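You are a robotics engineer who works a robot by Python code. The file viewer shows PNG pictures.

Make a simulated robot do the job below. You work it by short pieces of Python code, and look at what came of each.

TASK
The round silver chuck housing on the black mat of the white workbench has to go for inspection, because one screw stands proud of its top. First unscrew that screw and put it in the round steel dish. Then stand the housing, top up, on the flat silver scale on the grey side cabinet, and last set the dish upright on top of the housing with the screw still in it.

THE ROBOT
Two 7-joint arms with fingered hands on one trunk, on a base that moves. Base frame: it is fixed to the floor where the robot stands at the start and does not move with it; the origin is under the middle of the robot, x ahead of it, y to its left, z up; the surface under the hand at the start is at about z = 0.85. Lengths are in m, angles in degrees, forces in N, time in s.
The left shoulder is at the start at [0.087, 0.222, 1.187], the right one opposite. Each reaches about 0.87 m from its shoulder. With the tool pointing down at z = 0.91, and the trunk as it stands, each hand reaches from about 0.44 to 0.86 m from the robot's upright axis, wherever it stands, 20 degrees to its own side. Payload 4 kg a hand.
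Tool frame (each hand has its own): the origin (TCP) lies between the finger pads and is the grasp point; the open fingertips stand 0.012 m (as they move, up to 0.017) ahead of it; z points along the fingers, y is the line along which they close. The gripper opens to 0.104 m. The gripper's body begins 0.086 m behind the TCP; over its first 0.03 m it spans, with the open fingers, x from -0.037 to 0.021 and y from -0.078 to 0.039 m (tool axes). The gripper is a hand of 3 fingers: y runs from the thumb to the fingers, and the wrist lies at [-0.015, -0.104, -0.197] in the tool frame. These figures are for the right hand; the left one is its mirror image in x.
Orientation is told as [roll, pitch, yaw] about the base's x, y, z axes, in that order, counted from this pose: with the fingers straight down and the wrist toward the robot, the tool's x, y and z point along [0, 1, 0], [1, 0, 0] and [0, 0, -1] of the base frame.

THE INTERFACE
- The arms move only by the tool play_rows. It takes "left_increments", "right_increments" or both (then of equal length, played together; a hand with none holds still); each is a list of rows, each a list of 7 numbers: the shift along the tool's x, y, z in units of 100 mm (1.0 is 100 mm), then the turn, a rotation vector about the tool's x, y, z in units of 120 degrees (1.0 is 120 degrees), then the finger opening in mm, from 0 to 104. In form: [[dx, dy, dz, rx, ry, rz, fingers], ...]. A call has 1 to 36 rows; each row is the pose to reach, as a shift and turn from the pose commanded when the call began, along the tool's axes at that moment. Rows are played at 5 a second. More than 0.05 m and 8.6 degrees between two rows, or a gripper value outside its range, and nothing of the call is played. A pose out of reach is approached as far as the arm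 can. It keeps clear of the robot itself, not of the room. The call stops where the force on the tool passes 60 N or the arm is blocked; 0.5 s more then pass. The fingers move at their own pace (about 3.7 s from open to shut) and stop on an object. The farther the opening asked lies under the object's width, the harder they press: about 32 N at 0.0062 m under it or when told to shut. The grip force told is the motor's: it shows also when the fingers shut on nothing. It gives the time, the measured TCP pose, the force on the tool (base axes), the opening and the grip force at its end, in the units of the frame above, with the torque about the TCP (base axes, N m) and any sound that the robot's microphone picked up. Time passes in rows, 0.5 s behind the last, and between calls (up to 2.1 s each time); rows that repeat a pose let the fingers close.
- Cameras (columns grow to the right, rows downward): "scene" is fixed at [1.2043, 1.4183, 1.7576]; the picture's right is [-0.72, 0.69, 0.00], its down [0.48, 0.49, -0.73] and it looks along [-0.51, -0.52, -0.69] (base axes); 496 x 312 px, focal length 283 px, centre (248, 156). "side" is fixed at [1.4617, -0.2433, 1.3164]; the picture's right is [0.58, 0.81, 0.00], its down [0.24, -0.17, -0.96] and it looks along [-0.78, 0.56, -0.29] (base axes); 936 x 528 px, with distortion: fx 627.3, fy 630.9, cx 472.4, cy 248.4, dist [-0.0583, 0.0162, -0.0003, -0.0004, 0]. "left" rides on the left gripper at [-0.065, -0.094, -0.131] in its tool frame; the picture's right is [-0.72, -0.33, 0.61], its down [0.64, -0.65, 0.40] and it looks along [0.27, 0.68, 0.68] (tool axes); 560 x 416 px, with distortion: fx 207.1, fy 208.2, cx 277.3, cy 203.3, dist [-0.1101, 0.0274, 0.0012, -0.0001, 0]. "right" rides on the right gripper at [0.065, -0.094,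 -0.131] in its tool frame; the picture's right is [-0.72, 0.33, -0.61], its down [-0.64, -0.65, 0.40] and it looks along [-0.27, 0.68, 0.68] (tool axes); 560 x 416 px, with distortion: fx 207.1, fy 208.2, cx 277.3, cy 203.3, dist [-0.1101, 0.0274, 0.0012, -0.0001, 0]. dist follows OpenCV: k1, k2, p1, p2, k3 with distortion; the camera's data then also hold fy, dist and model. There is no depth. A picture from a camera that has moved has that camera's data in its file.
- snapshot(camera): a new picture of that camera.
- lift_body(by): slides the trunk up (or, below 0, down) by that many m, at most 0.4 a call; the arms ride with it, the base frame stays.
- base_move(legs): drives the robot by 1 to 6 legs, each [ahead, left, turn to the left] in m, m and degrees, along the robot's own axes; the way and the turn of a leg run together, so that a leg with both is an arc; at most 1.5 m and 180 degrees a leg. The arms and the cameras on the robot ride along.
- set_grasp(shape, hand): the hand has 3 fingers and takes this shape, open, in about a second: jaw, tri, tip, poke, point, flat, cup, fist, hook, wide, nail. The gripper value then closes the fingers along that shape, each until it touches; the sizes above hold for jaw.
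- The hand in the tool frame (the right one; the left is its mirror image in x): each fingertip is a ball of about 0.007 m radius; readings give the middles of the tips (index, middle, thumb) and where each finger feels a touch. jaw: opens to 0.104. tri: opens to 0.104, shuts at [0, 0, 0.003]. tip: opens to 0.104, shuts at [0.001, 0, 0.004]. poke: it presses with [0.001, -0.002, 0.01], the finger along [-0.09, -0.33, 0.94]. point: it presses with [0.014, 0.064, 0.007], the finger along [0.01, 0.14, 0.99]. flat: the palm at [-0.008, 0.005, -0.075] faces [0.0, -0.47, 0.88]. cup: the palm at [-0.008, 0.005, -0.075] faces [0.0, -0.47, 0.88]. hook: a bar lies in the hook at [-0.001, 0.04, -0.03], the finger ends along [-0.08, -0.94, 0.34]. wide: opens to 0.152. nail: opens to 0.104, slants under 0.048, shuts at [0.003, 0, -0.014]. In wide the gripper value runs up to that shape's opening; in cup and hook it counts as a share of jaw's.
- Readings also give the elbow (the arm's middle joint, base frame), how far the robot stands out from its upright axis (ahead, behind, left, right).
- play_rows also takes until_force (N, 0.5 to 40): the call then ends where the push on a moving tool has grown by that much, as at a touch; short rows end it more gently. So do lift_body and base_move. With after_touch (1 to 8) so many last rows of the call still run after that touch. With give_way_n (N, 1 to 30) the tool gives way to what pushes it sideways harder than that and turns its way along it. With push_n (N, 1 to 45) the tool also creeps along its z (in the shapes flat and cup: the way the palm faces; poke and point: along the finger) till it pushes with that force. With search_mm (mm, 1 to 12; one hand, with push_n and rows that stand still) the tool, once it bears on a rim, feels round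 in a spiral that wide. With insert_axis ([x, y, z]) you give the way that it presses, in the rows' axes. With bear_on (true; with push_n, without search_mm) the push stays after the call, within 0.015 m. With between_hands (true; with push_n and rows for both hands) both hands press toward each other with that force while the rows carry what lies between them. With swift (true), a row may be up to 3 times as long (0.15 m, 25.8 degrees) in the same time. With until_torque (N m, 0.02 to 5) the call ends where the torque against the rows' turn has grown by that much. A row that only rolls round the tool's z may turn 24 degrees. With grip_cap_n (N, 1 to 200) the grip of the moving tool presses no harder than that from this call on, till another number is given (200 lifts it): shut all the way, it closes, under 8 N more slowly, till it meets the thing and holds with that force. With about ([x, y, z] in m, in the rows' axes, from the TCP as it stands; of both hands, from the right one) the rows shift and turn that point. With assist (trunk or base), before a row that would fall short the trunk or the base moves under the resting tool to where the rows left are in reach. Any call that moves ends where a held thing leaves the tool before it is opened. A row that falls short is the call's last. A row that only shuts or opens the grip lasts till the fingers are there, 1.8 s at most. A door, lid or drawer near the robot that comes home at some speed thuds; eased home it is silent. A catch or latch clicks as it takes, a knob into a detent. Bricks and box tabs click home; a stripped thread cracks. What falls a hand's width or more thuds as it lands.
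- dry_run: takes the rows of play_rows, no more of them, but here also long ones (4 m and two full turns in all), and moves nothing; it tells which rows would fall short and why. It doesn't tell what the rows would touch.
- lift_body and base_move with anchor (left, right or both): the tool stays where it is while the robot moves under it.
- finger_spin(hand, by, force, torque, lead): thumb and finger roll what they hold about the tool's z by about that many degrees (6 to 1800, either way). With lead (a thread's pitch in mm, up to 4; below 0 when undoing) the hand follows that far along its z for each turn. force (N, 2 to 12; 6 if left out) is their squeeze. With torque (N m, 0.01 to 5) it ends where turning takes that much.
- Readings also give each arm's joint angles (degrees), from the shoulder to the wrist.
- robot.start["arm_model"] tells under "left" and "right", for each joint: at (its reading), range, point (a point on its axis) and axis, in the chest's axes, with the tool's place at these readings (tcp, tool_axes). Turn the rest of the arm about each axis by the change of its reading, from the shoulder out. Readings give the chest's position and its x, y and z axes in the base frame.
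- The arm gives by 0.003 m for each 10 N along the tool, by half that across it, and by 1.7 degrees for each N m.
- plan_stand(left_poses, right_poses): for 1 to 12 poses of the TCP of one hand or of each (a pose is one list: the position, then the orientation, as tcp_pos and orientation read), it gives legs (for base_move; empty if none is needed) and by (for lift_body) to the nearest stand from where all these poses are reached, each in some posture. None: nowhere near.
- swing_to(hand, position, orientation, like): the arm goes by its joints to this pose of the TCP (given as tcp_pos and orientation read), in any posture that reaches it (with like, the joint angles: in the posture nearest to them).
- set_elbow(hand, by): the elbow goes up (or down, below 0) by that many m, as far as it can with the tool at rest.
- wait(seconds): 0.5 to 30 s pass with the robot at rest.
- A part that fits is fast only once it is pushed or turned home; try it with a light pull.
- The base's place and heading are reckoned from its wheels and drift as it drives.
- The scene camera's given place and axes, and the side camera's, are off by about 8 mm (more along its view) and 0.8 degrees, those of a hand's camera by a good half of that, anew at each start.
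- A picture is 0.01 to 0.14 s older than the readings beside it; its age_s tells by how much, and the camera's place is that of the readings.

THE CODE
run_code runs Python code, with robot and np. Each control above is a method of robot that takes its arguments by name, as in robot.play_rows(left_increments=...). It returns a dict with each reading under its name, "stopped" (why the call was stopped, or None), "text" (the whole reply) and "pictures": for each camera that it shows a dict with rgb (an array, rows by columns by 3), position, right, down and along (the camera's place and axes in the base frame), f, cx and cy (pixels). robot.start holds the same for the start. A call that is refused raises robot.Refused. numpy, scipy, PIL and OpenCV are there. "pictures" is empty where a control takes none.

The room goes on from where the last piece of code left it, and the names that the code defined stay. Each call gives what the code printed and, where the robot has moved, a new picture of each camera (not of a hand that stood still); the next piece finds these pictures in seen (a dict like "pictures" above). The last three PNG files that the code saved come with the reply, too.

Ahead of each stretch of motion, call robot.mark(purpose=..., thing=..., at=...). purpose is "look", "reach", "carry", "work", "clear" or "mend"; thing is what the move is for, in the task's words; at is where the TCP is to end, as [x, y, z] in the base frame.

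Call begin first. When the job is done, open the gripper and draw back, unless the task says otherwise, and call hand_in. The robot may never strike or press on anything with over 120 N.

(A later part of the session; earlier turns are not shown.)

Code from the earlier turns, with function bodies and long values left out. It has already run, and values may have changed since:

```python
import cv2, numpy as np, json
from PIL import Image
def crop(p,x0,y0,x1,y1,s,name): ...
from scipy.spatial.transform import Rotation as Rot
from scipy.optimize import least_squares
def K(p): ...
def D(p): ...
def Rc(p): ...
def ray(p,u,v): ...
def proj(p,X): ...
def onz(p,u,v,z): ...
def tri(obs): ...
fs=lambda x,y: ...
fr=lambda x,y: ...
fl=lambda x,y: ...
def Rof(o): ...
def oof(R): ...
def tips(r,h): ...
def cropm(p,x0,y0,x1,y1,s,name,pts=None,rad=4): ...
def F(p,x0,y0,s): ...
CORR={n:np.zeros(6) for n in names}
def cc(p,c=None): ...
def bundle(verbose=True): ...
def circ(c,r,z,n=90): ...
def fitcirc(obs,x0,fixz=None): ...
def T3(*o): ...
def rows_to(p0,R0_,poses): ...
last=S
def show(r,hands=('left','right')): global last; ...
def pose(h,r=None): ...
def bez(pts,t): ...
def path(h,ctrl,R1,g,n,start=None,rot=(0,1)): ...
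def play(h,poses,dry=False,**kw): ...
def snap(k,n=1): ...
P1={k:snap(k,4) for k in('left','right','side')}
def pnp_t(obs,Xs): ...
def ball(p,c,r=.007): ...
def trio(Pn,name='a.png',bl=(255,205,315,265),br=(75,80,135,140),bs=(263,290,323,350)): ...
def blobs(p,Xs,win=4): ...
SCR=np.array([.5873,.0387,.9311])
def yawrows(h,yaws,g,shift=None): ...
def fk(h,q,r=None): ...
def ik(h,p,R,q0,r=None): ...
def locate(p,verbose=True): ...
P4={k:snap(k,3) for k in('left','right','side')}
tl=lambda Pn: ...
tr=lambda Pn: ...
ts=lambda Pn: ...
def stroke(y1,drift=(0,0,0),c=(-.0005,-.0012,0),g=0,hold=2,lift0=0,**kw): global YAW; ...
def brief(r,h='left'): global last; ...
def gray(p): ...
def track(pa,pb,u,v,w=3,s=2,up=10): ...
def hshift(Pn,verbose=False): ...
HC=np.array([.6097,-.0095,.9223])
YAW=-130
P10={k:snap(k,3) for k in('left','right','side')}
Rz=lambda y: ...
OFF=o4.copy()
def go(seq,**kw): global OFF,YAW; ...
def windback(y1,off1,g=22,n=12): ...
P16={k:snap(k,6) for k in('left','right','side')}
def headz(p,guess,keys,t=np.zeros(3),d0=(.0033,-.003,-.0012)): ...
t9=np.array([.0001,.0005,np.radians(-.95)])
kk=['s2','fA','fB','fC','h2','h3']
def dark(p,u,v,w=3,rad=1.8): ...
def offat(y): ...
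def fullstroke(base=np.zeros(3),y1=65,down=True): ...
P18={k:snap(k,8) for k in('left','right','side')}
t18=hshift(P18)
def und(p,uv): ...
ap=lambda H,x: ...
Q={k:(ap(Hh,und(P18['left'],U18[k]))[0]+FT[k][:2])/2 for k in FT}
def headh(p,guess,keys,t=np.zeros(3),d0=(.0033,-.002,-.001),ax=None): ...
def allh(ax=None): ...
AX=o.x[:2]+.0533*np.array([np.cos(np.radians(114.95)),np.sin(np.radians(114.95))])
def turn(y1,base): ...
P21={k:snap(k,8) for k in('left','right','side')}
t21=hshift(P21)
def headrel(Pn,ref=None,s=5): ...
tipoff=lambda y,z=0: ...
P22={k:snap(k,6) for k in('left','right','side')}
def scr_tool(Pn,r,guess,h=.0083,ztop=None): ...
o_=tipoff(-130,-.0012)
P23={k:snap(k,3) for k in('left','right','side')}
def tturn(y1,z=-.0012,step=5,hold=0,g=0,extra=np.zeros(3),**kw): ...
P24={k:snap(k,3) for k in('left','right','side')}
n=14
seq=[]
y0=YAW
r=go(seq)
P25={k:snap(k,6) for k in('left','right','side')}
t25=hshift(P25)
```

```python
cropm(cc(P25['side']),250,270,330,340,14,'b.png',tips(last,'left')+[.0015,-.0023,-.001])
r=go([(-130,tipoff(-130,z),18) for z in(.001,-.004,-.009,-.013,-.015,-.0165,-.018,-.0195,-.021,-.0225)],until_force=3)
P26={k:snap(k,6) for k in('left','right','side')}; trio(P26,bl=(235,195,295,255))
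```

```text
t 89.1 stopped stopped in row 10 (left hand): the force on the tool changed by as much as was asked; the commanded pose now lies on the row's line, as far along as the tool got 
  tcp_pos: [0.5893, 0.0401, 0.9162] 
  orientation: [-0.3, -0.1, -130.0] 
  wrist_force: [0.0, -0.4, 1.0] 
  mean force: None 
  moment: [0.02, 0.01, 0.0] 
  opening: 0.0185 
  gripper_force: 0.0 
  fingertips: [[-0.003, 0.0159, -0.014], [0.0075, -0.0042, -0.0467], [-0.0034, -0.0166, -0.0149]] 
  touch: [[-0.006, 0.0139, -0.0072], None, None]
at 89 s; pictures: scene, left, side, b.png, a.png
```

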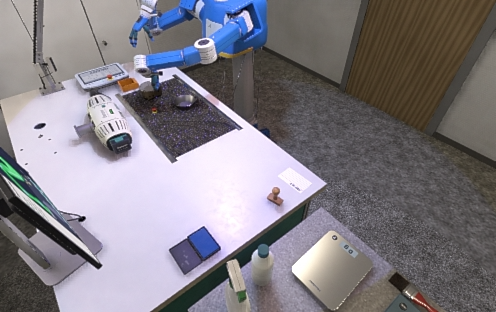

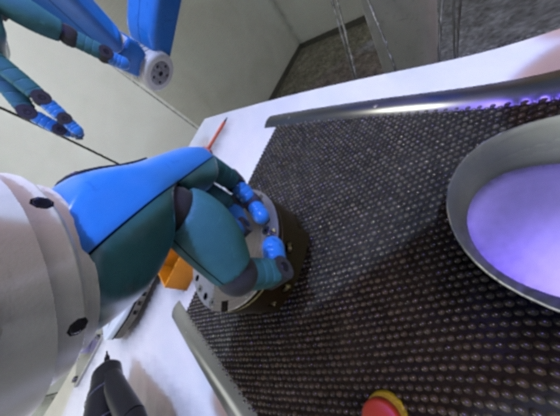

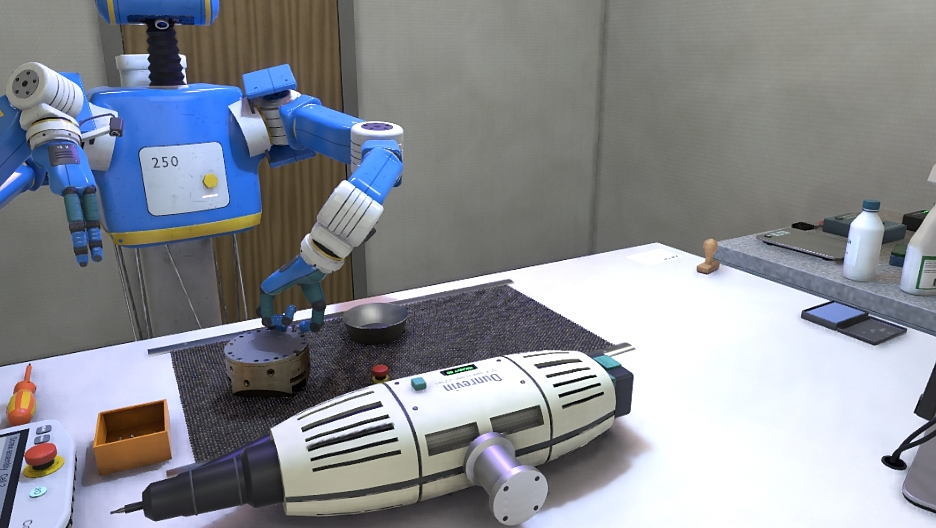

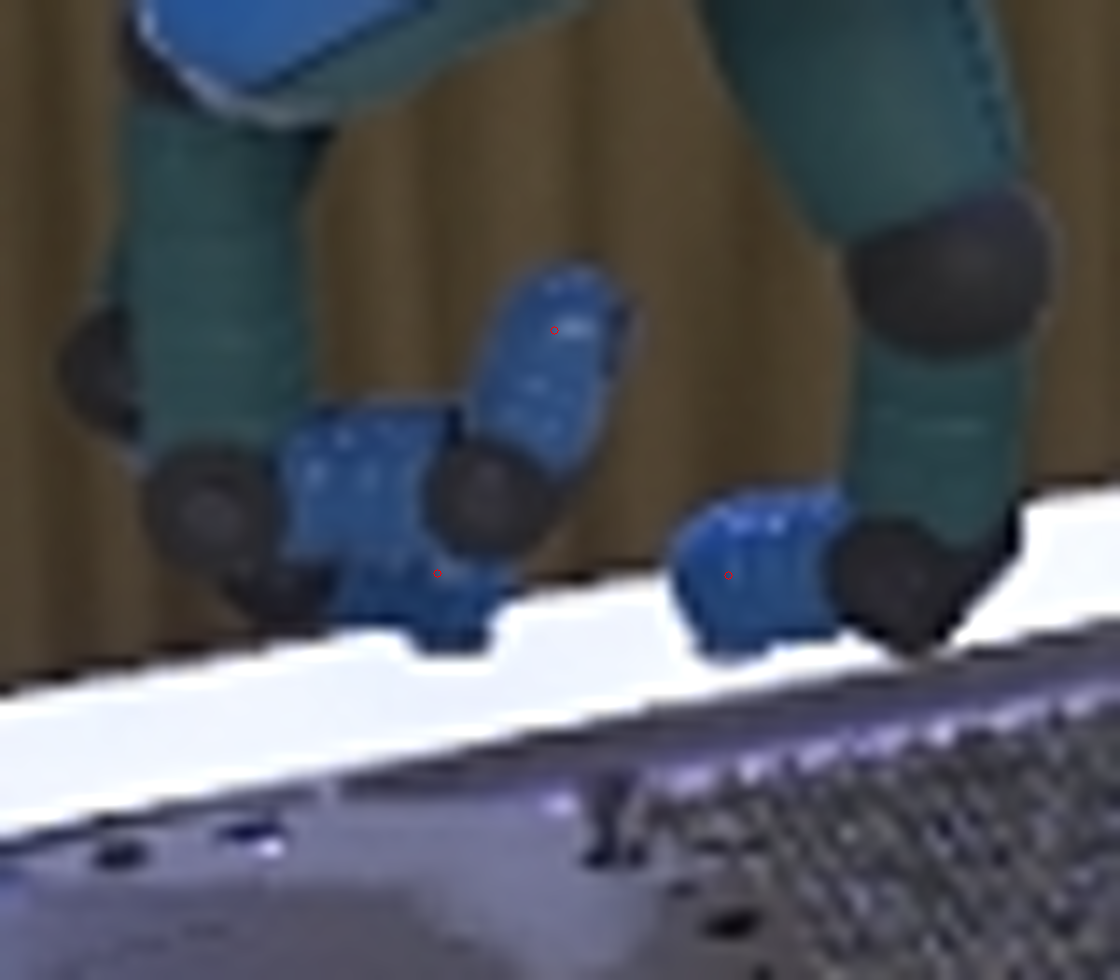

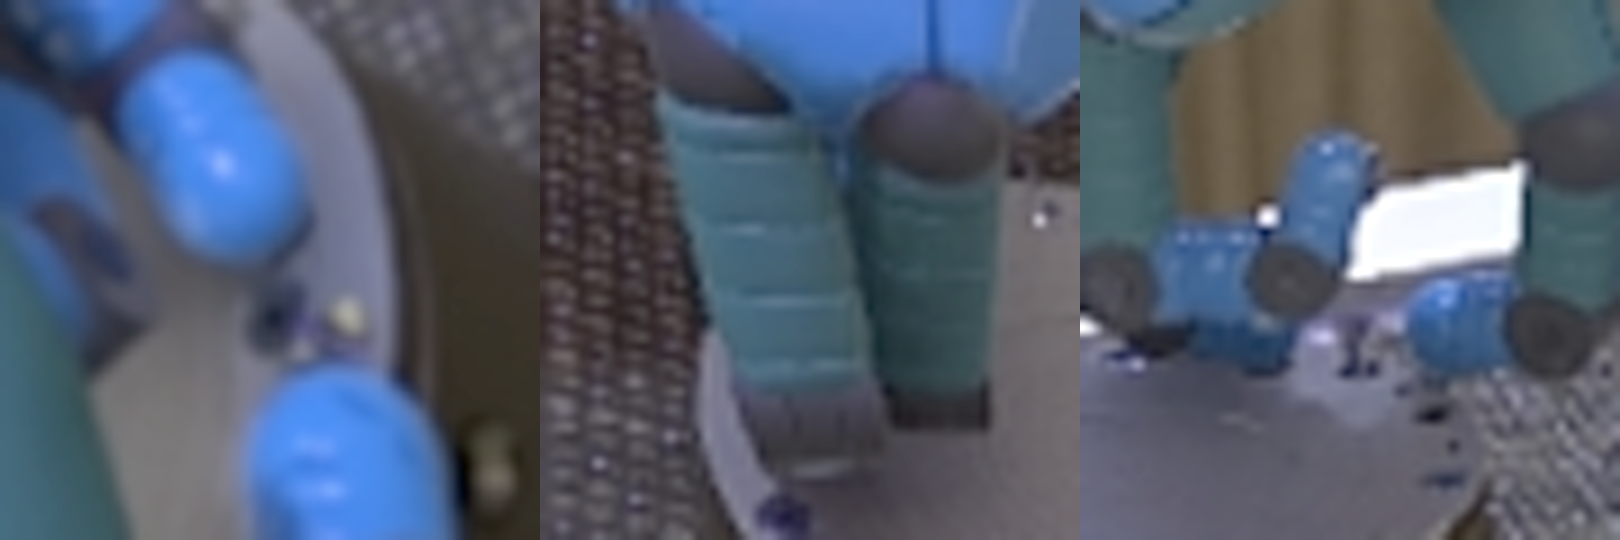

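```python
OFF=tipoff(-130,-.020)
uv=dark(P26['left'],235+275/9,195+318/9,w=2,rad=2.5); print(uv)
headh(P26['left'],uv,['fB','fC','h2','h3','fD','s3'],t25)
pos,R=pose('left'); sw=onz(cc(P26['left']),*uv,.9306+.0008); st=R.T@(sw-pos)+[.0014,-.0011,0]; print('screw in tool',st)
```

```text
[264.925 229.925]
proud 8.55 mm res [ 0.69 -1.37] fit 0.95 d [ 0.0037 -0.0044 -0.0017]
screw in tool [-0.0027 -0.001  -0.0152]
at 89 s; pictures: none, as the robot has not moved
```

```python
robot.mark(purpose='work',thing='screw',at=[.5895,.040,.917])
CP=np.array([-.0034,-.0007,0])
o_=tipoff(-130,-.020)
r=go([(-130,o_,0)]*4,grip_cap_n=5)
P27={k:snap(k,3) for k in('left','right','side')}; BL=(235,195,295,255); trio(P27,bl=BL)
print('tool force',Rz(YAW).T@np.array(r['left_mean force']))
```

```text
t 91.1 stopped None 
  tcp_pos: [0.5897, 0.0396, 0.9164] 
  orientation: [-0.3, 0.0, -129.9] 
  wrist_force: [-0.6, -0.7, 0.4] 
  mean force: [-0.71, -1.28, 0.78] 
  moment: [0.01, 0.02, -0.02] 
  opening: 0.0044 
  gripper_force: 4.7 
  fingertips: [[-0.0044, 0.0082, -0.0143], [0.0084, -0.0024, -0.0562], [-0.0037, -0.0116, -0.0162]] 
  touch: [[-0.0053, 0.0053, -0.0134], None, [-0.0031, -0.004, -0.0151]]
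tool force [ 0.2789  1.4369 -0.78  ]
at 91 s; pictures: scene, left, side, a.png
```

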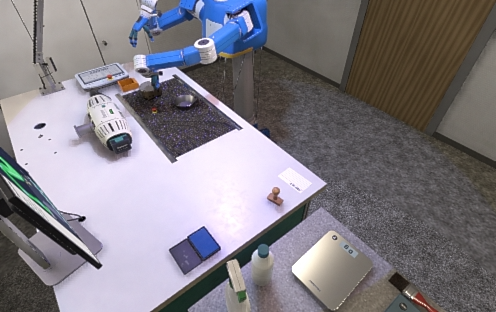

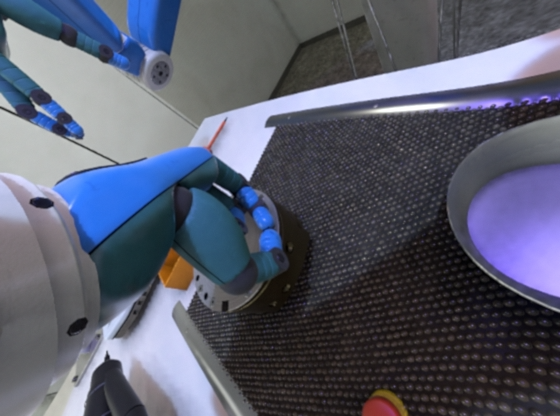

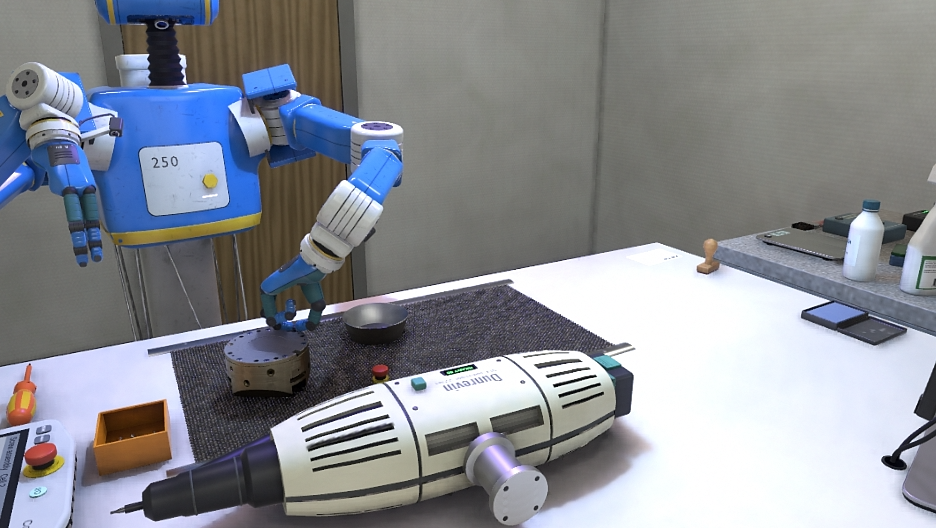

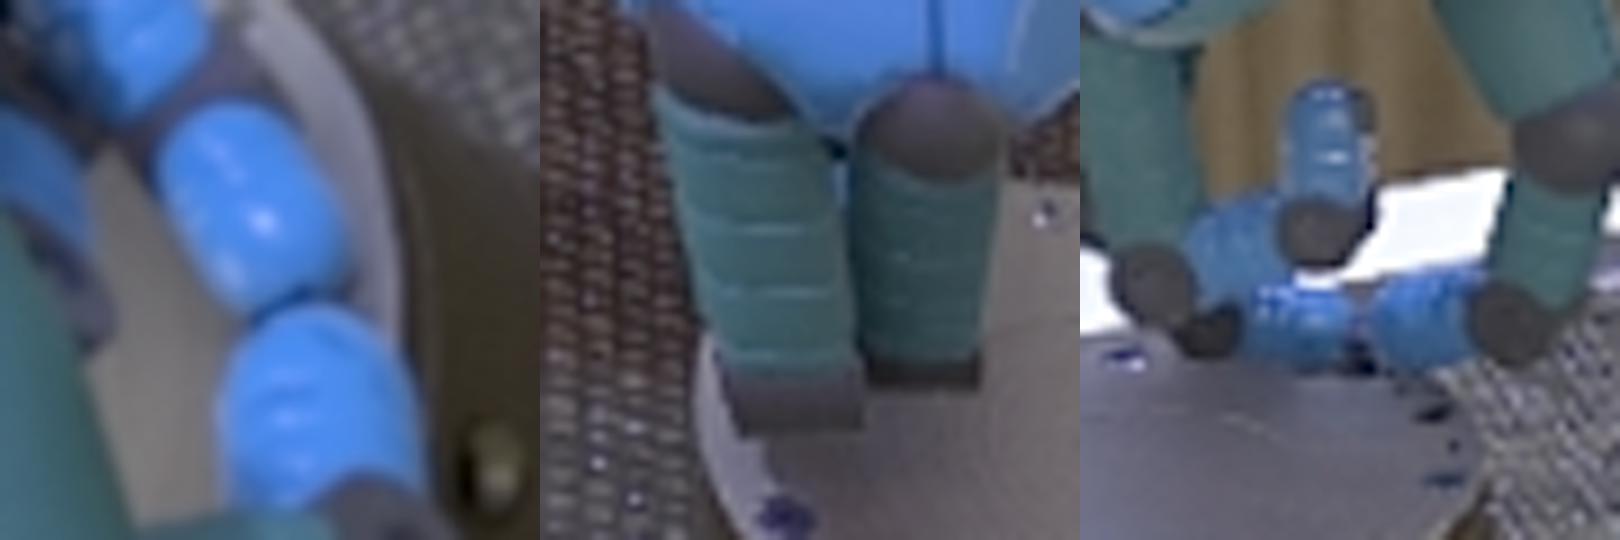

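```python
r=go([(-130,o_+[0,0,.002],0)]*3)
P28={k:snap(k,3) for k in('left','right','side')}; trio(P28,bl=BL)
print('tool force',Rz(YAW).T@np.array(r['left_mean force']))
```

```text
t 91.8 stopped None 
  tcp_pos: [0.5897, 0.0404, 0.9181] 
  orientation: [-0.3, 0.0, -130.0] 
  wrist_force: [-0.5, -0.4, -0.6] 
  mean force: [-0.42, -1.42, -0.83] 
  moment: [0.0, 0.0, 0.0] 
  opening: 0.0038 
  gripper_force: 5.1 
  fingertips: [[-0.0044, 0.0082, -0.0143], [0.0077, -0.0025, -0.0564], [-0.0037, -0.0116, -0.0162]] 
  touch: [[-0.0041, 0.0025, -0.0138], None, [-0.0023, -0.0053, -0.0146]]
tool force [0.591  1.3578 0.83  ]
at 92 s; pictures: scene, side, a.png
```

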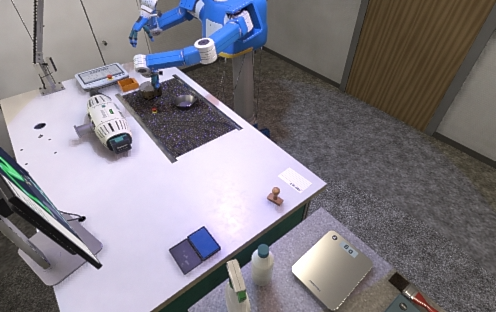

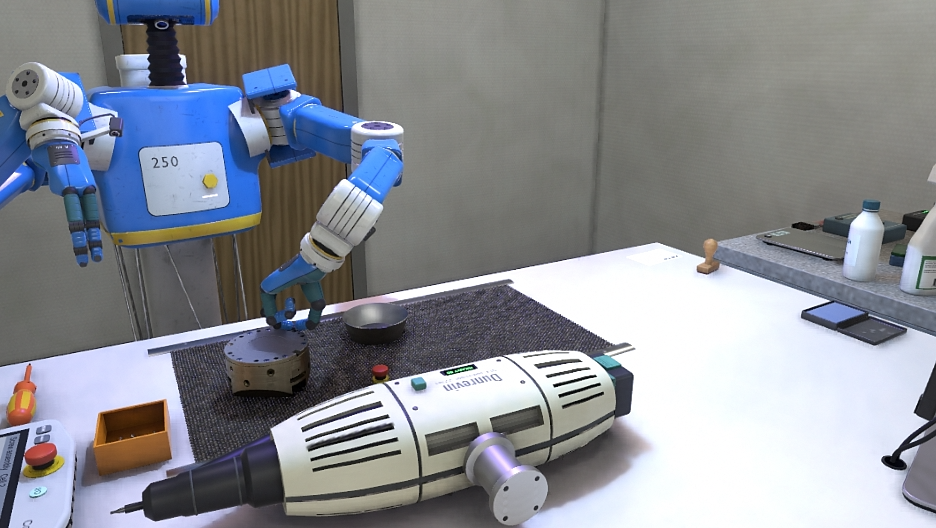

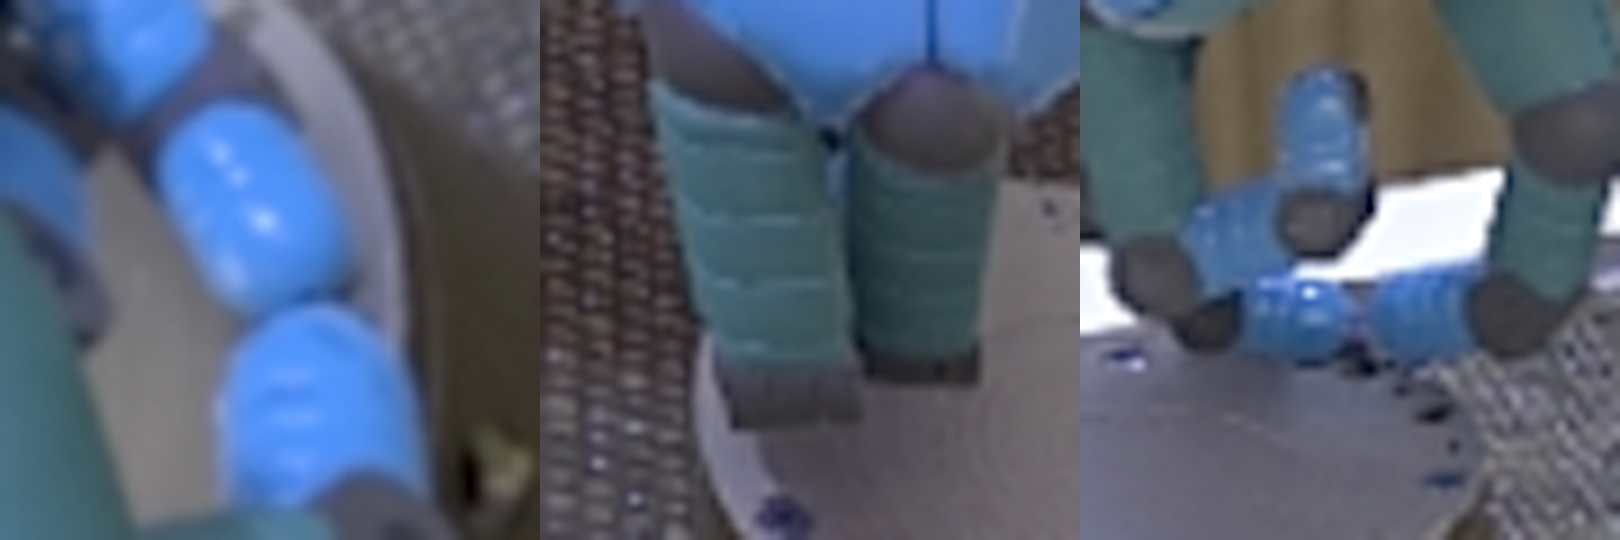

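```python
o2_=o_+Rz(-130)@np.array([.0002,.0008,0])+[0,0,.004]
r=go([(-130,o2_,0)]*3)
P29={k:snap(k,6) for k in('left','right','side')}; trio(P29,bl=BL)
print('tool force',Rz(YAW).T@np.array(r['left_mean force']))
Image.fromarray(np.hstack([(255*(cropm(Pn['side'],281,314,305,338,16,None)/255.)**.7).astype(np.uint8) for Pn in (P26,P27,P28,P29)])).save('b.png')
```

```text
t 92.6 stopped None 
  tcp_pos: [0.589, 0.0381, 0.9205] 
  orientation: [-0.3, 0.0, -130.0] 
  wrist_force: [-0.1, -0.9, 1.8] 
  mean force: [-0.63, -0.05, 1.82] 
  moment: [0.02, 0.0, 0.01] 
  opening: 0.0037 
  gripper_force: 5.1 
  fingertips: [[-0.0044, 0.0055, -0.0137], [0.0077, -0.0025, -0.0564], [-0.0034, -0.0094, -0.0164]] 
  touch: [[-0.0042, 0.0017, -0.0113], None, [-0.0031, -0.0042, -0.0103]]
tool force [-0.4505  0.4433 -1.82  ]
at 93 s; pictures: scene, left, side, a.png, b.png
```

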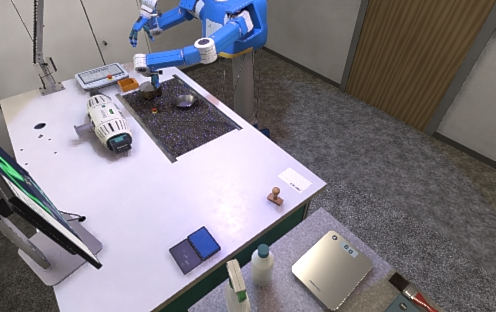

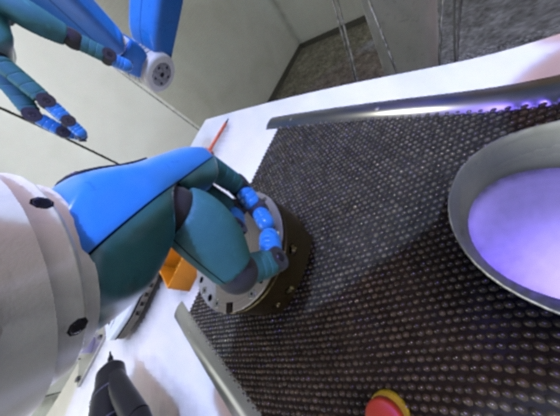

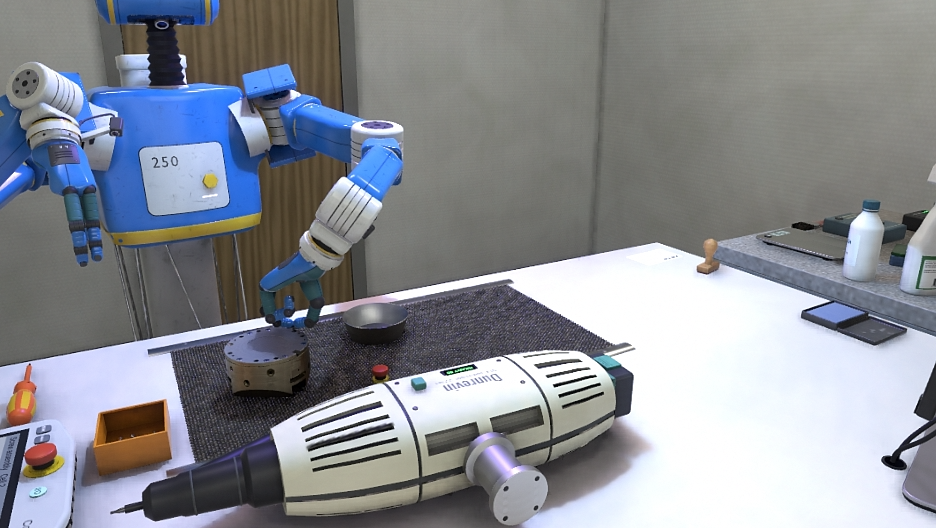

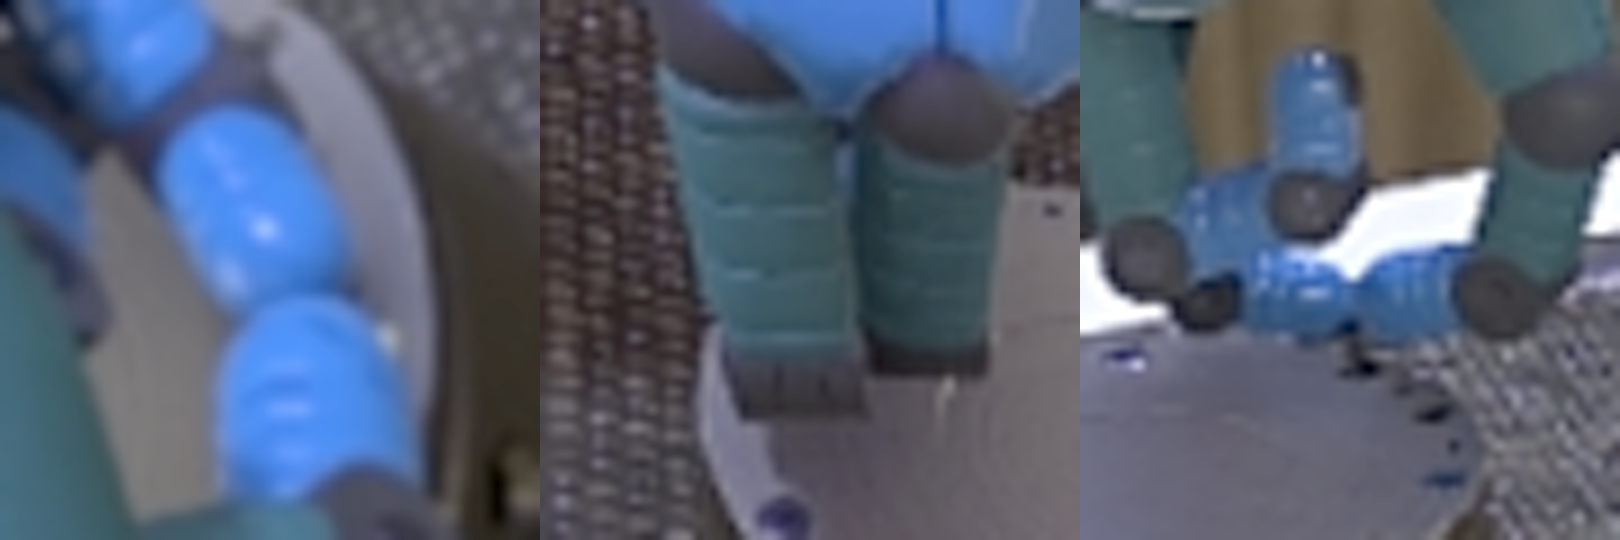

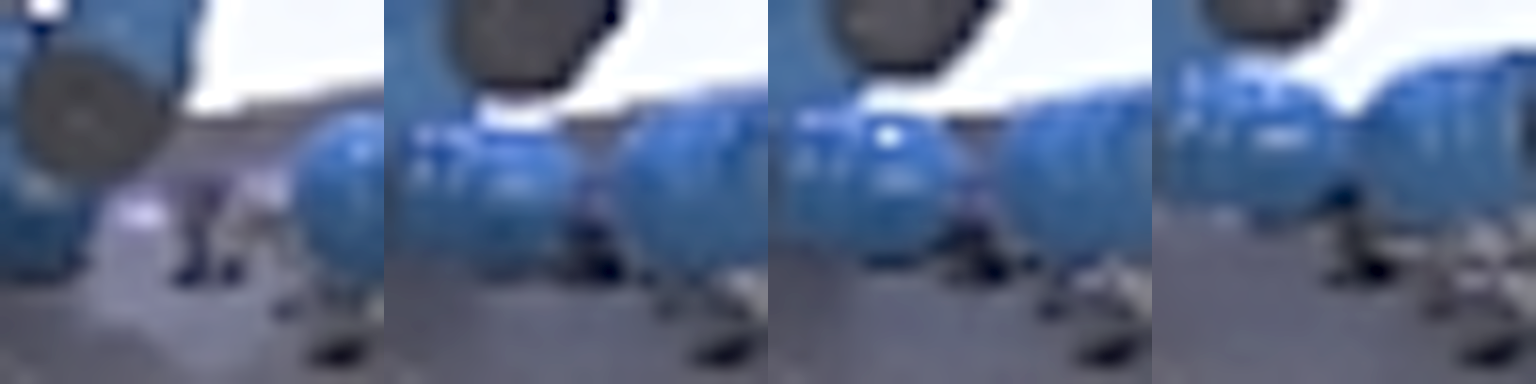

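```python
CP=np.array([-.0036,-.0012,0]); ZN=-.0200
def fast(y0,y1,z,g=0,vmax=20):
    steps=[6,13]; rest=abs(y1-y0)-2*sum(steps); n=int(np.ceil(rest/vmax)); steps=steps+[rest/n]*n+steps[::-1]
    return [(y,tipoff(y,z),g) for y in y0+np.sign(y1-y0)*np.cumsum(steps)]
r=go([(-130,OFF,16),(-130,tipoff(-130,ZN+.003),16),(-130,tipoff(-130,ZN),16),(-130,tipoff(-130,ZN),16)])
r=go([(-130,tipoff(-130,ZN),0)]*4+fast(-130,65,ZN))
P30={k:snap(k,3) for k in('left','right','side')}; trio(P30,bl=BL)
print('tool force',Rz(YAW).T@np.array(r['left_wrist_force']))
```

```text
t 94.3 stopped None 
  tcp_pos: [0.5893, 0.0402, 0.9167] 
  orientation: [-0.3, -0.1, -129.9] 
  wrist_force: [-0.9, 0.4, 1.8] 
  mean force: None 
  moment: [-0.02, 0.0, -0.02] 
  opening: 0.0163 
  gripper_force: 0.1 
  fingertips: [[-0.0038, 0.0157, -0.0139], [0.0088, -0.0041, -0.0464], [-0.0028, -0.0159, -0.015]] 
  touch: [[-0.0056, 0.0129, -0.0073], None, None]
t 99.3 stopped None 
  tcp_pos: [0.5837, 0.0462, 0.9165] 
  orientation: [0.1, -0.2, 65.1] 
  wrist_force: [-0.6, 1.4, 0.8] 
  mean force: None 
  moment: [-0.04, -0.01, -0.04] 
  opening: 0.0031 
  gripper_force: 3.1 
  fingertips: [[-0.0033, 0.0071, -0.014], [0.0087, -0.0023, -0.0569], [-0.0029, -0.0111, -0.0164]] 
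  touch: [[-0.0055, 0.0038, -0.0134], None, [-0.0042, -0.005, -0.0142]]
tool force [ 1.1355  1.0153 -0.8   ]
at 99 s; pictures: scene, left, side, a.png
```

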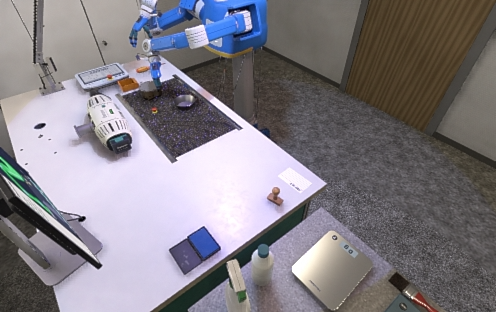

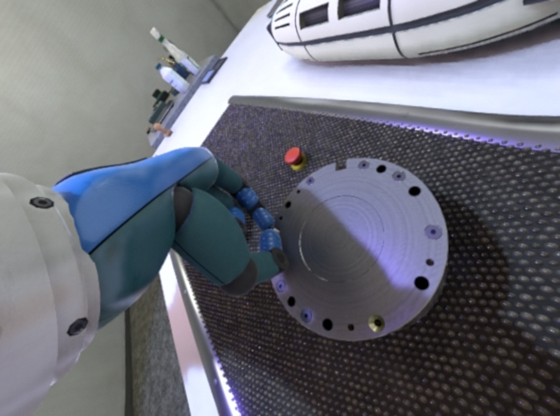

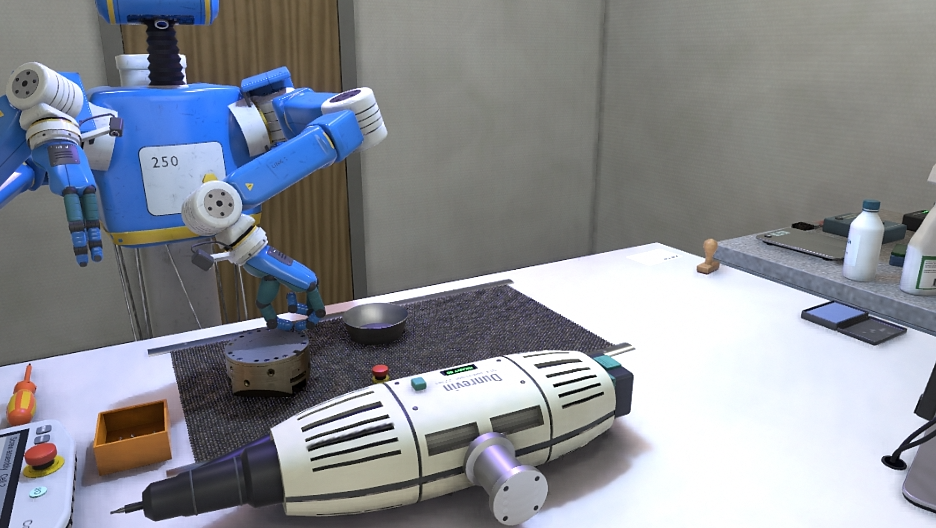

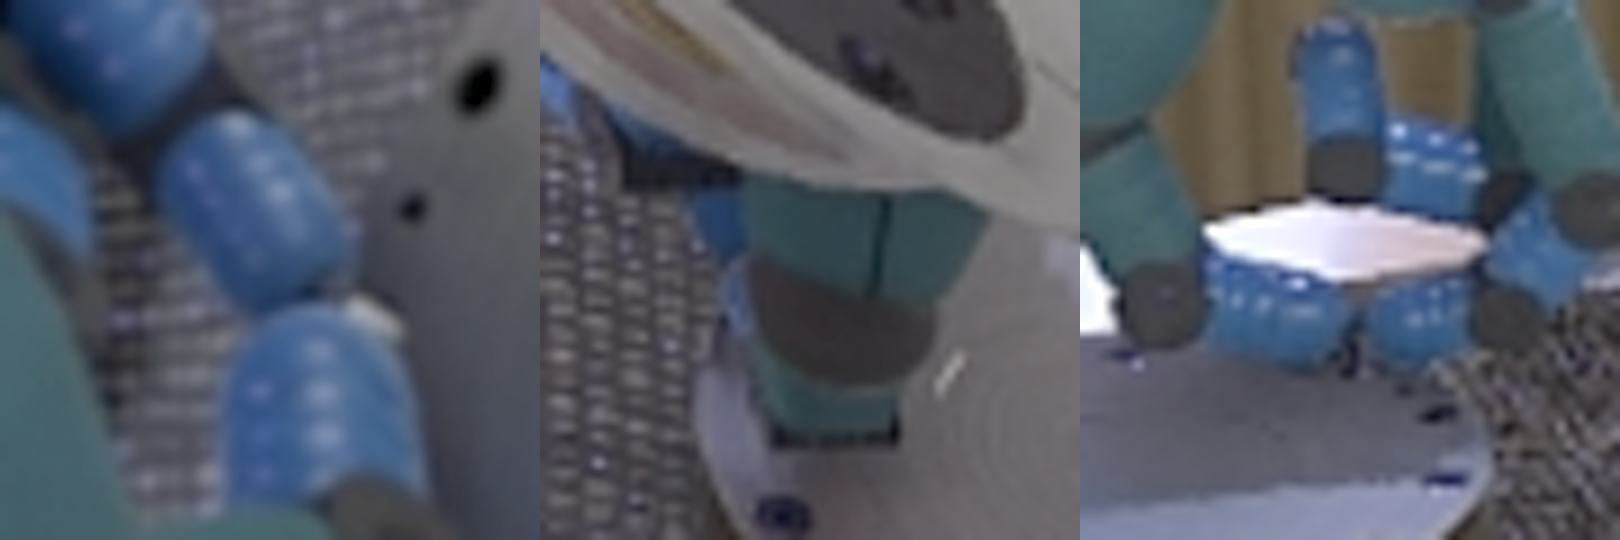

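```python
r=go([(65,tipoff(65,ZN+.0035),0)]*3)
P31={k:snap(k,3) for k in('left','right','side')}; trio(P31,bl=BL)
```

```text
t 100.0 stopped None 
  tcp_pos: [0.5847, 0.0449, 0.9196] 
  orientation: [0.1, -0.2, 65.0] 
  wrist_force: [-0.5, 1.3, 0.6] 
  mean force: [0.0, 0.83, -0.15] 
  moment: [0.0, -0.01, 0.0] 
  opening: 0.0029 
  gripper_force: 2.9 
  fingertips: [[-0.0041, 0.0073, -0.0127], [0.0093, -0.0037, -0.0539], [-0.0027, -0.0111, -0.0152]] 
  touch: [[-0.0051, 0.002, -0.012], None, [-0.0051, -0.0046, -0.0119]]
at 100 s; pictures: scene, side, a.png
```

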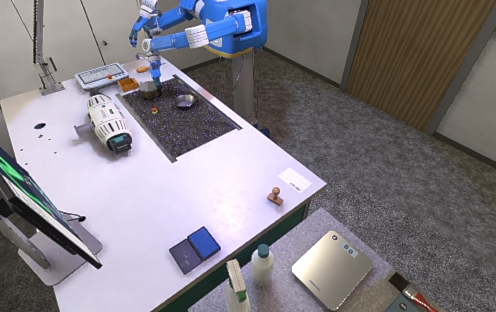

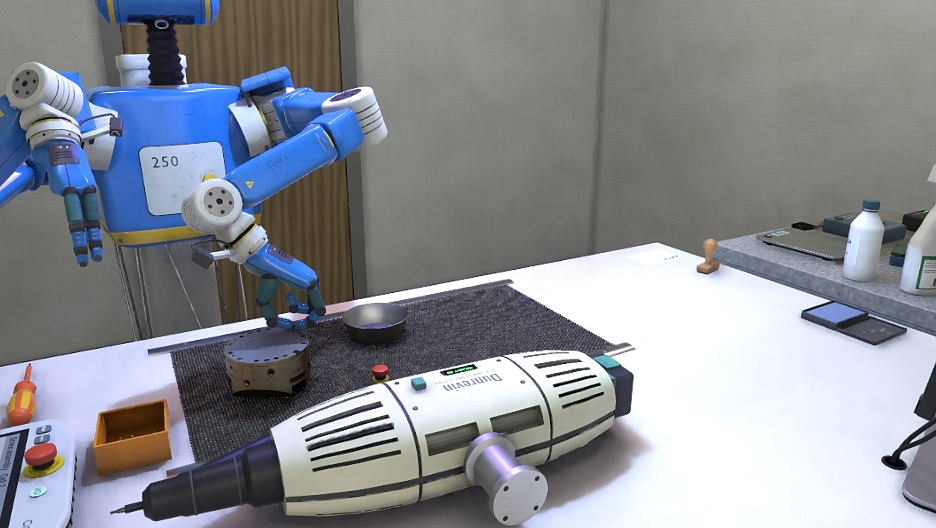

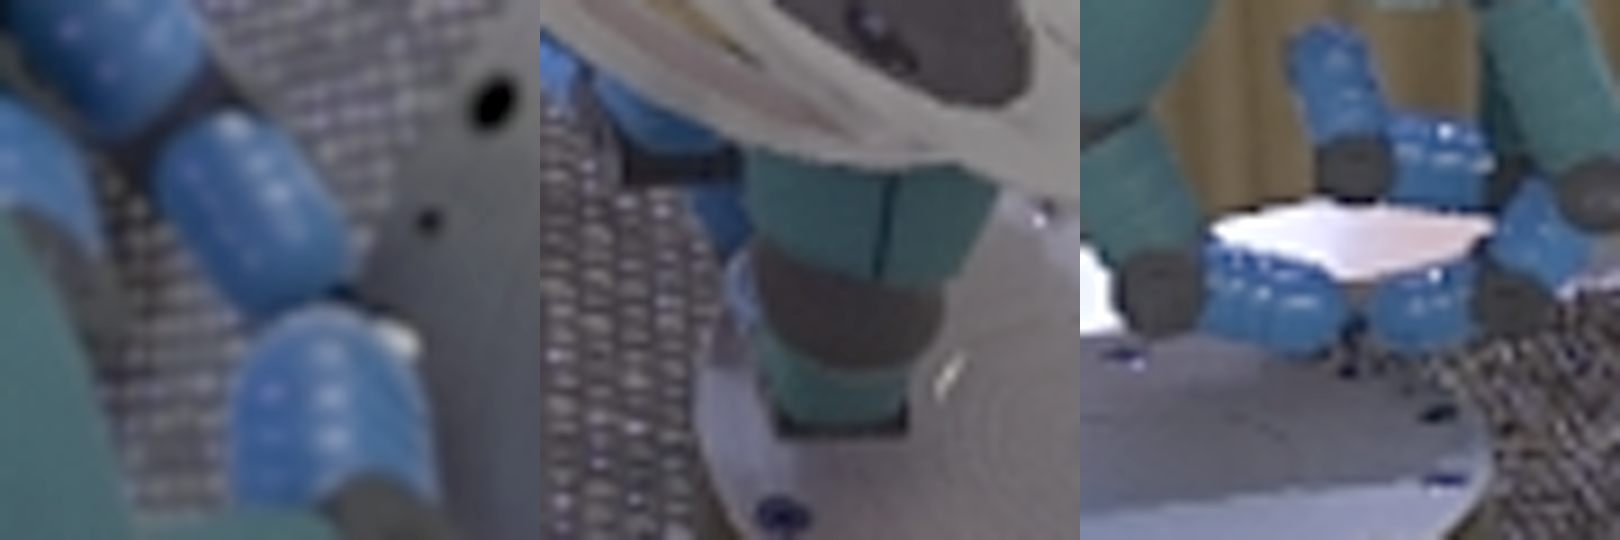

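```python
r=go([(65,tipoff(65,ZN+.004),17),(65,tipoff(65,ZN+.005),17)])
P32={k:snap(k,8) for k in('left','right','side')}; t32=hshift(P32)
cropm(P32['left'],245,205,295,255,16,'a.png')
def headh2(Pn,t,guess,d0=(0,-.001,-.001),keys=None):
    p=Pn['left']; keys=keys or ['s1','h1','s2','fA','fF','h6','fE','h5','h2','h3','h4','fB','fC','fD','s3','s4']
    mv=lambda x:HC+Rot.from_euler('z',t[2]).apply(x-HC)+[t[0],t[1],0]
    Xk=[mv(np.r_[Q[k],.9223]) for k in keys]
    small=[i for i,k in enumerate(keys) if k[0]!='h']
    for it in range(2):
        obs=[(p,*dark(p,*proj(cc(p),Xk[i]-d0)[0],w=3,rad=3.5 if it==0 else 1.5)) for i in small]
        d0,f=pnp_t(obs,[Xk[i] for i in small])
    A=np.array([Q[keys[i]] for i in small]); B=und(p,[o[1:] for o in obs]); H,_=cv2.findHomography(B,A,0); res=(ap(H,B)-A)*1000
    cam=cc(p)['position']+d0; cam=HC+Rot.from_euler('z',-t[2]).apply(cam-HC-[t[0],t[1],0])
    uv=dark(p,*guess,w=2,rad=3)
    # ring fit: correlate a projected annulus with the picture
    g=gray(p); from scipy.ndimage import map_coordinates as mc
    Hi=np.linalg.inv(H); a=np.linspace(0,2*np.pi,48,endpoint=False); cs=np.c_[np.cos(a),np.sin(a)]
    def px(xy): n=ap(Hi,xy); return cv2.projectPoints(np.c_[n,np.ones(len(n))],np.zeros(3),np.zeros(3),K(p),D(p))[0][:,0]
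    def score(c):
        v=lambda r:mc(g,px(c+r*cs)[:,::-1].T,order=3).mean()
        return -(v(.0022)+v(.0026)-v(.0005)-v(.0042))
    from scipy.optimize import minimize
    c0=ap(H,und(p,uv))[0]; c1=c0+minimize(lambda x:score(c0+x/1000),[0.05,0.05],method='Nelder-Mead').x/1000
    out=[]
    for c in(c0,c1):
        e=AX-cam[:2]; L=np.linalg.norm(e); e/=L; s=(c-AX)@e; out.append((round(float(s/(L+s)*(cam[2]-.9223)*1000),2),round(float(np.cross(e,c-AX)*1000),2)))
    print('proud, side (socket | ring)',out,'fit mm',np.abs(res).max().round(2),uv,d0)
headh2(P18,t18,(279.7,236.6));headh2(P21,t21,(279.1,236.1))
g=proj(cc(P32['left']),SCR+[.0015,.0025,.0008])[0]; print(g); headh2(P32,t32,g)
```

```text
t 101.4 stopped None 
  tcp_pos: [0.585, 0.0454, 0.9201] 
  orientation: [0.1, -0.2, 65.0] 
  wrist_force: [-0.5, 1.1, 0.6] 
  mean force: None 
  moment: [-0.01, -0.05, 0.02] 
  opening: 0.0169 
  gripper_force: 0.1 
  fingertips: [[-0.0037, 0.0159, -0.0135], [0.009, -0.0046, -0.048], [-0.002, -0.0177, -0.0149]] 
  touch: None
housing shift [0.0003 0.0012] -1.55 screw shift [0.0016 0.0018 0.    ] n 9 ref [-0.45  0.1 ]
proud, side (socket | ring) [(8.44, -0.04), (8.5, -0.01)] fit mm 0.34 [279.675 236.625] [-0.0007 -0.001  -0.0003]
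proud, side (socket | ring) [(8.19, -0.15), (8.28, -0.17)] fit mm 0.23 [279.175 236.175] [-0.0001 -0.001  -0.0012]
[271.7901 230.905 ]
proud, side (socket | ring) [(4.17, 0.35), (1.92, 0.41)] fit mm 0.48 [273.675 233.225] [ 0.0006 -0.0029  0.0001]
at 101 s; pictures: scene, left, side, a.png
```

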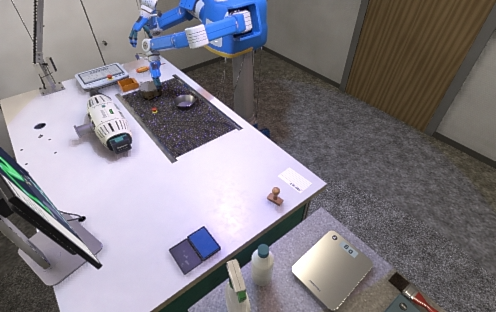

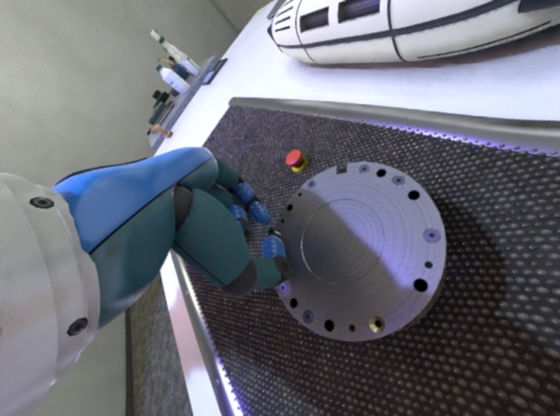

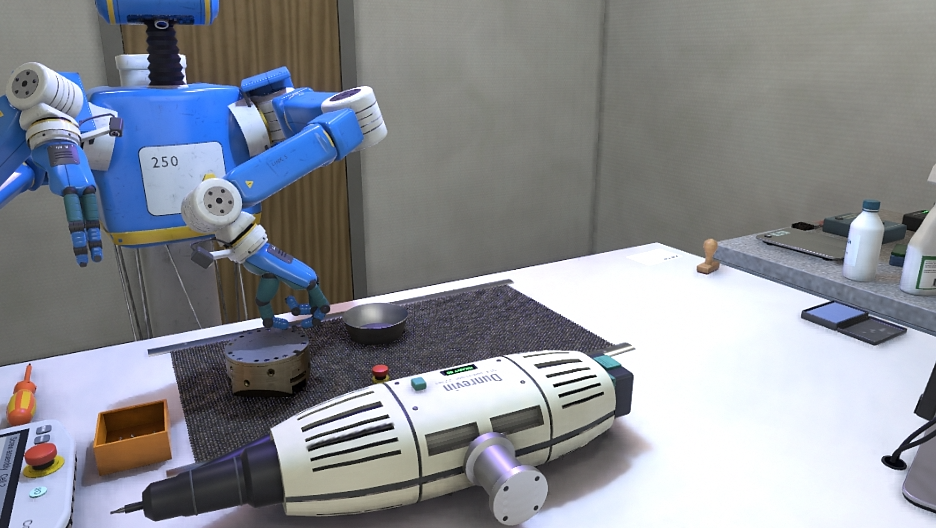

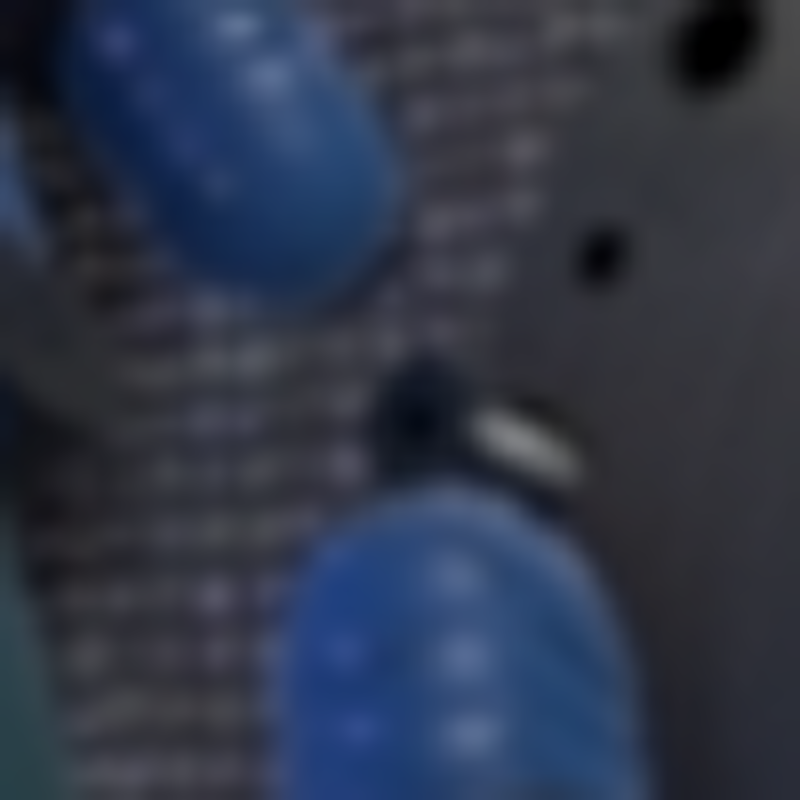

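```python
def darkest(p,u,v,rad=1.5,s=.5):
    g=np.log(gray(p)+10); iu,iv=int(round(u)),int(round(v)); up=20
    z=cv2.GaussianBlur(cv2.resize(g[iv-8:iv+9,iu-8:iu+9],None,fx=up,fy=up,interpolation=cv2.INTER_LANCZOS4),(0,0),s*up)
    yy,xx=np.mgrid[0:17*up,0:17*up]; xx=(xx+.5)/up-.5-8+iu; yy=(yy+.5)/up-.5-8+iv
    z[(xx-u)**2+(yy-v)**2>rad**2]=1e3; k=z.argmin(); return np.array([xx.flat[k],yy.flat[k]])
def headh3(Pn,t,guess,d0=(0,-.001,-.001),keys=None):
    p=Pn['left']; keys=keys or ['s1','s2','fA','fF','fE','fB','fC','fD','s3','s4']
    mv=lambda x:HC+Rot.from_euler('z',t[2]).apply(x-HC)+[t[0],t[1],0]
    Xk=[mv(np.r_[Q[k],.9223]) for k in keys]
    for it in range(2):
        obs=[(p,*dark(p,*proj(cc(p),x-d0)[0],w=3 if k[0]!='h' else 4,rad=3.5 if it==0 else 1.5)) for k,x in zip(keys,Xk)]
        d0,f=pnp_t(obs,Xk)
    o=least_squares(lambda c:np.r_[np.concatenate([proj(cc(p,CORR['left']+c),x-d0)[0]-[u,v] for (_,u,v),x in zip(obs,Xk)])/.15,c[:3]/.002,c[3:]/.004],np.zeros(6),x_scale=.001,loss='soft_l1')
    q=cc(p,CORR['left']+o.x); q['position']=q['position']+d0
    uv=darkest(p,*guess); s=mv(np.r_[AX,.93])
    oo=least_squares(lambda z:proj(q,[s[0],s[1],z[0]])[0]-uv,[.931])
    print('proud %.2f mm'%((oo.x[0]-.9223)*1000),'res',np.round(oo.fun,2),'fit',np.round(o.fun[:4]*.15,2),uv)
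headh3(P18,t18,(279.7,236.6));headh3(P21,t21,(279.1,236.1));headh3(P32,t32,(270.8,230.6))
headh3(P1,np.zeros(3),(292,244.4))
for Pn,t,g in((P4,np.zeros(3),(282.2,240.1)),(P10,t9,(283.1,238.8)),(P16,t9,(279,237.6)),(P22,t21,(278.4,239.6)),(P25,t25,(283.2,237.8))): headh3(Pn,t,g,(.003,-.002,-.001),kk)
```

```text
proud 8.46 mm res [-0.03  0.07] fit [-0.06  0.02 -0.03 -0.02] [279.675 236.575]
proud 8.40 mm res [ 0.03 -0.06] fit [ 0.07 -0.07 -0.   -0.12] [279.125 236.125]
proud 8.57 mm res [-0.02  0.05] fit [-0.04 -0.17 -0.05  0.04] [270.625 230.925]
proud 8.76 mm res [ 0.01 -0.01] fit [ 0.02 -0.07  0.03  0.01] [292.125 244.325]
proud 8.59 mm res [ 0.09 -0.18] fit [-0.01  0.    0.02  0.02] [282.125 240.225]
proud 8.12 mm res [-0.08  0.17] fit [-0.03  0.    0.1   0.06] [283.075 238.875]
proud 8.78 mm res [-0.15  0.3 ] fit [-0.05 -0.    0.04  0.03] [279.025 237.525]
proud 8.29 mm res [ 0.03 -0.06] fit [-0.01 -0.    0.02  0.08] [278.425 239.625]
proud 9.15 mm res [ 0.84 -1.7 ] fit [-0.27 -1.13  0.91  0.17] [283.025 238.475]
at 101 s; pictures: none, as the robot has not moved
```

```python
B0=np.array([-.0011,-.0001,0]); YA,YB=-160,80
def back(z=None,g=17):
    z=ZN if z is None else z
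    s=fast(YAW,YA,ZN+.005,g,22); s[-1]=(YA,tipoff(YA,z+.003),g)
    return s+[(YA,tipoff(YA,z),g)]
r=go(back())
P33={k:snap(k,6) for k in('left','right','side')}; trio(P33,bl=BL)
uv=darkest(P33['left'],265.5,230,2.5); pos,R=pose('left'); print(uv,'screw in tool',R.T@(onz(cc(P33['left']),*uv,.9316)-pos)+[.0014,-.0011,0])
```

```text
t 104.8 stopped None 
  tcp_pos: [0.5887, 0.0367, 0.9161] 
  orientation: [0.1, -0.2, -160.4] 
  wrist_force: [-0.1, -1.0, 1.4] 
  mean force: None 
  moment: [0.03, 0.04, 0.01] 
  opening: 0.0171 
  gripper_force: 0.1 
  fingertips: [[-0.003, 0.0157, -0.0143], [0.0089, -0.004, -0.0468], [-0.002, -0.0177, -0.0149]] 
  touch: [[-0.0059, 0.0121, -0.0065], None, None]
[266.975 230.075] screw in tool [-0.005   0.0003 -0.0155]
at 105 s; pictures: scene, left, side, a.png
```

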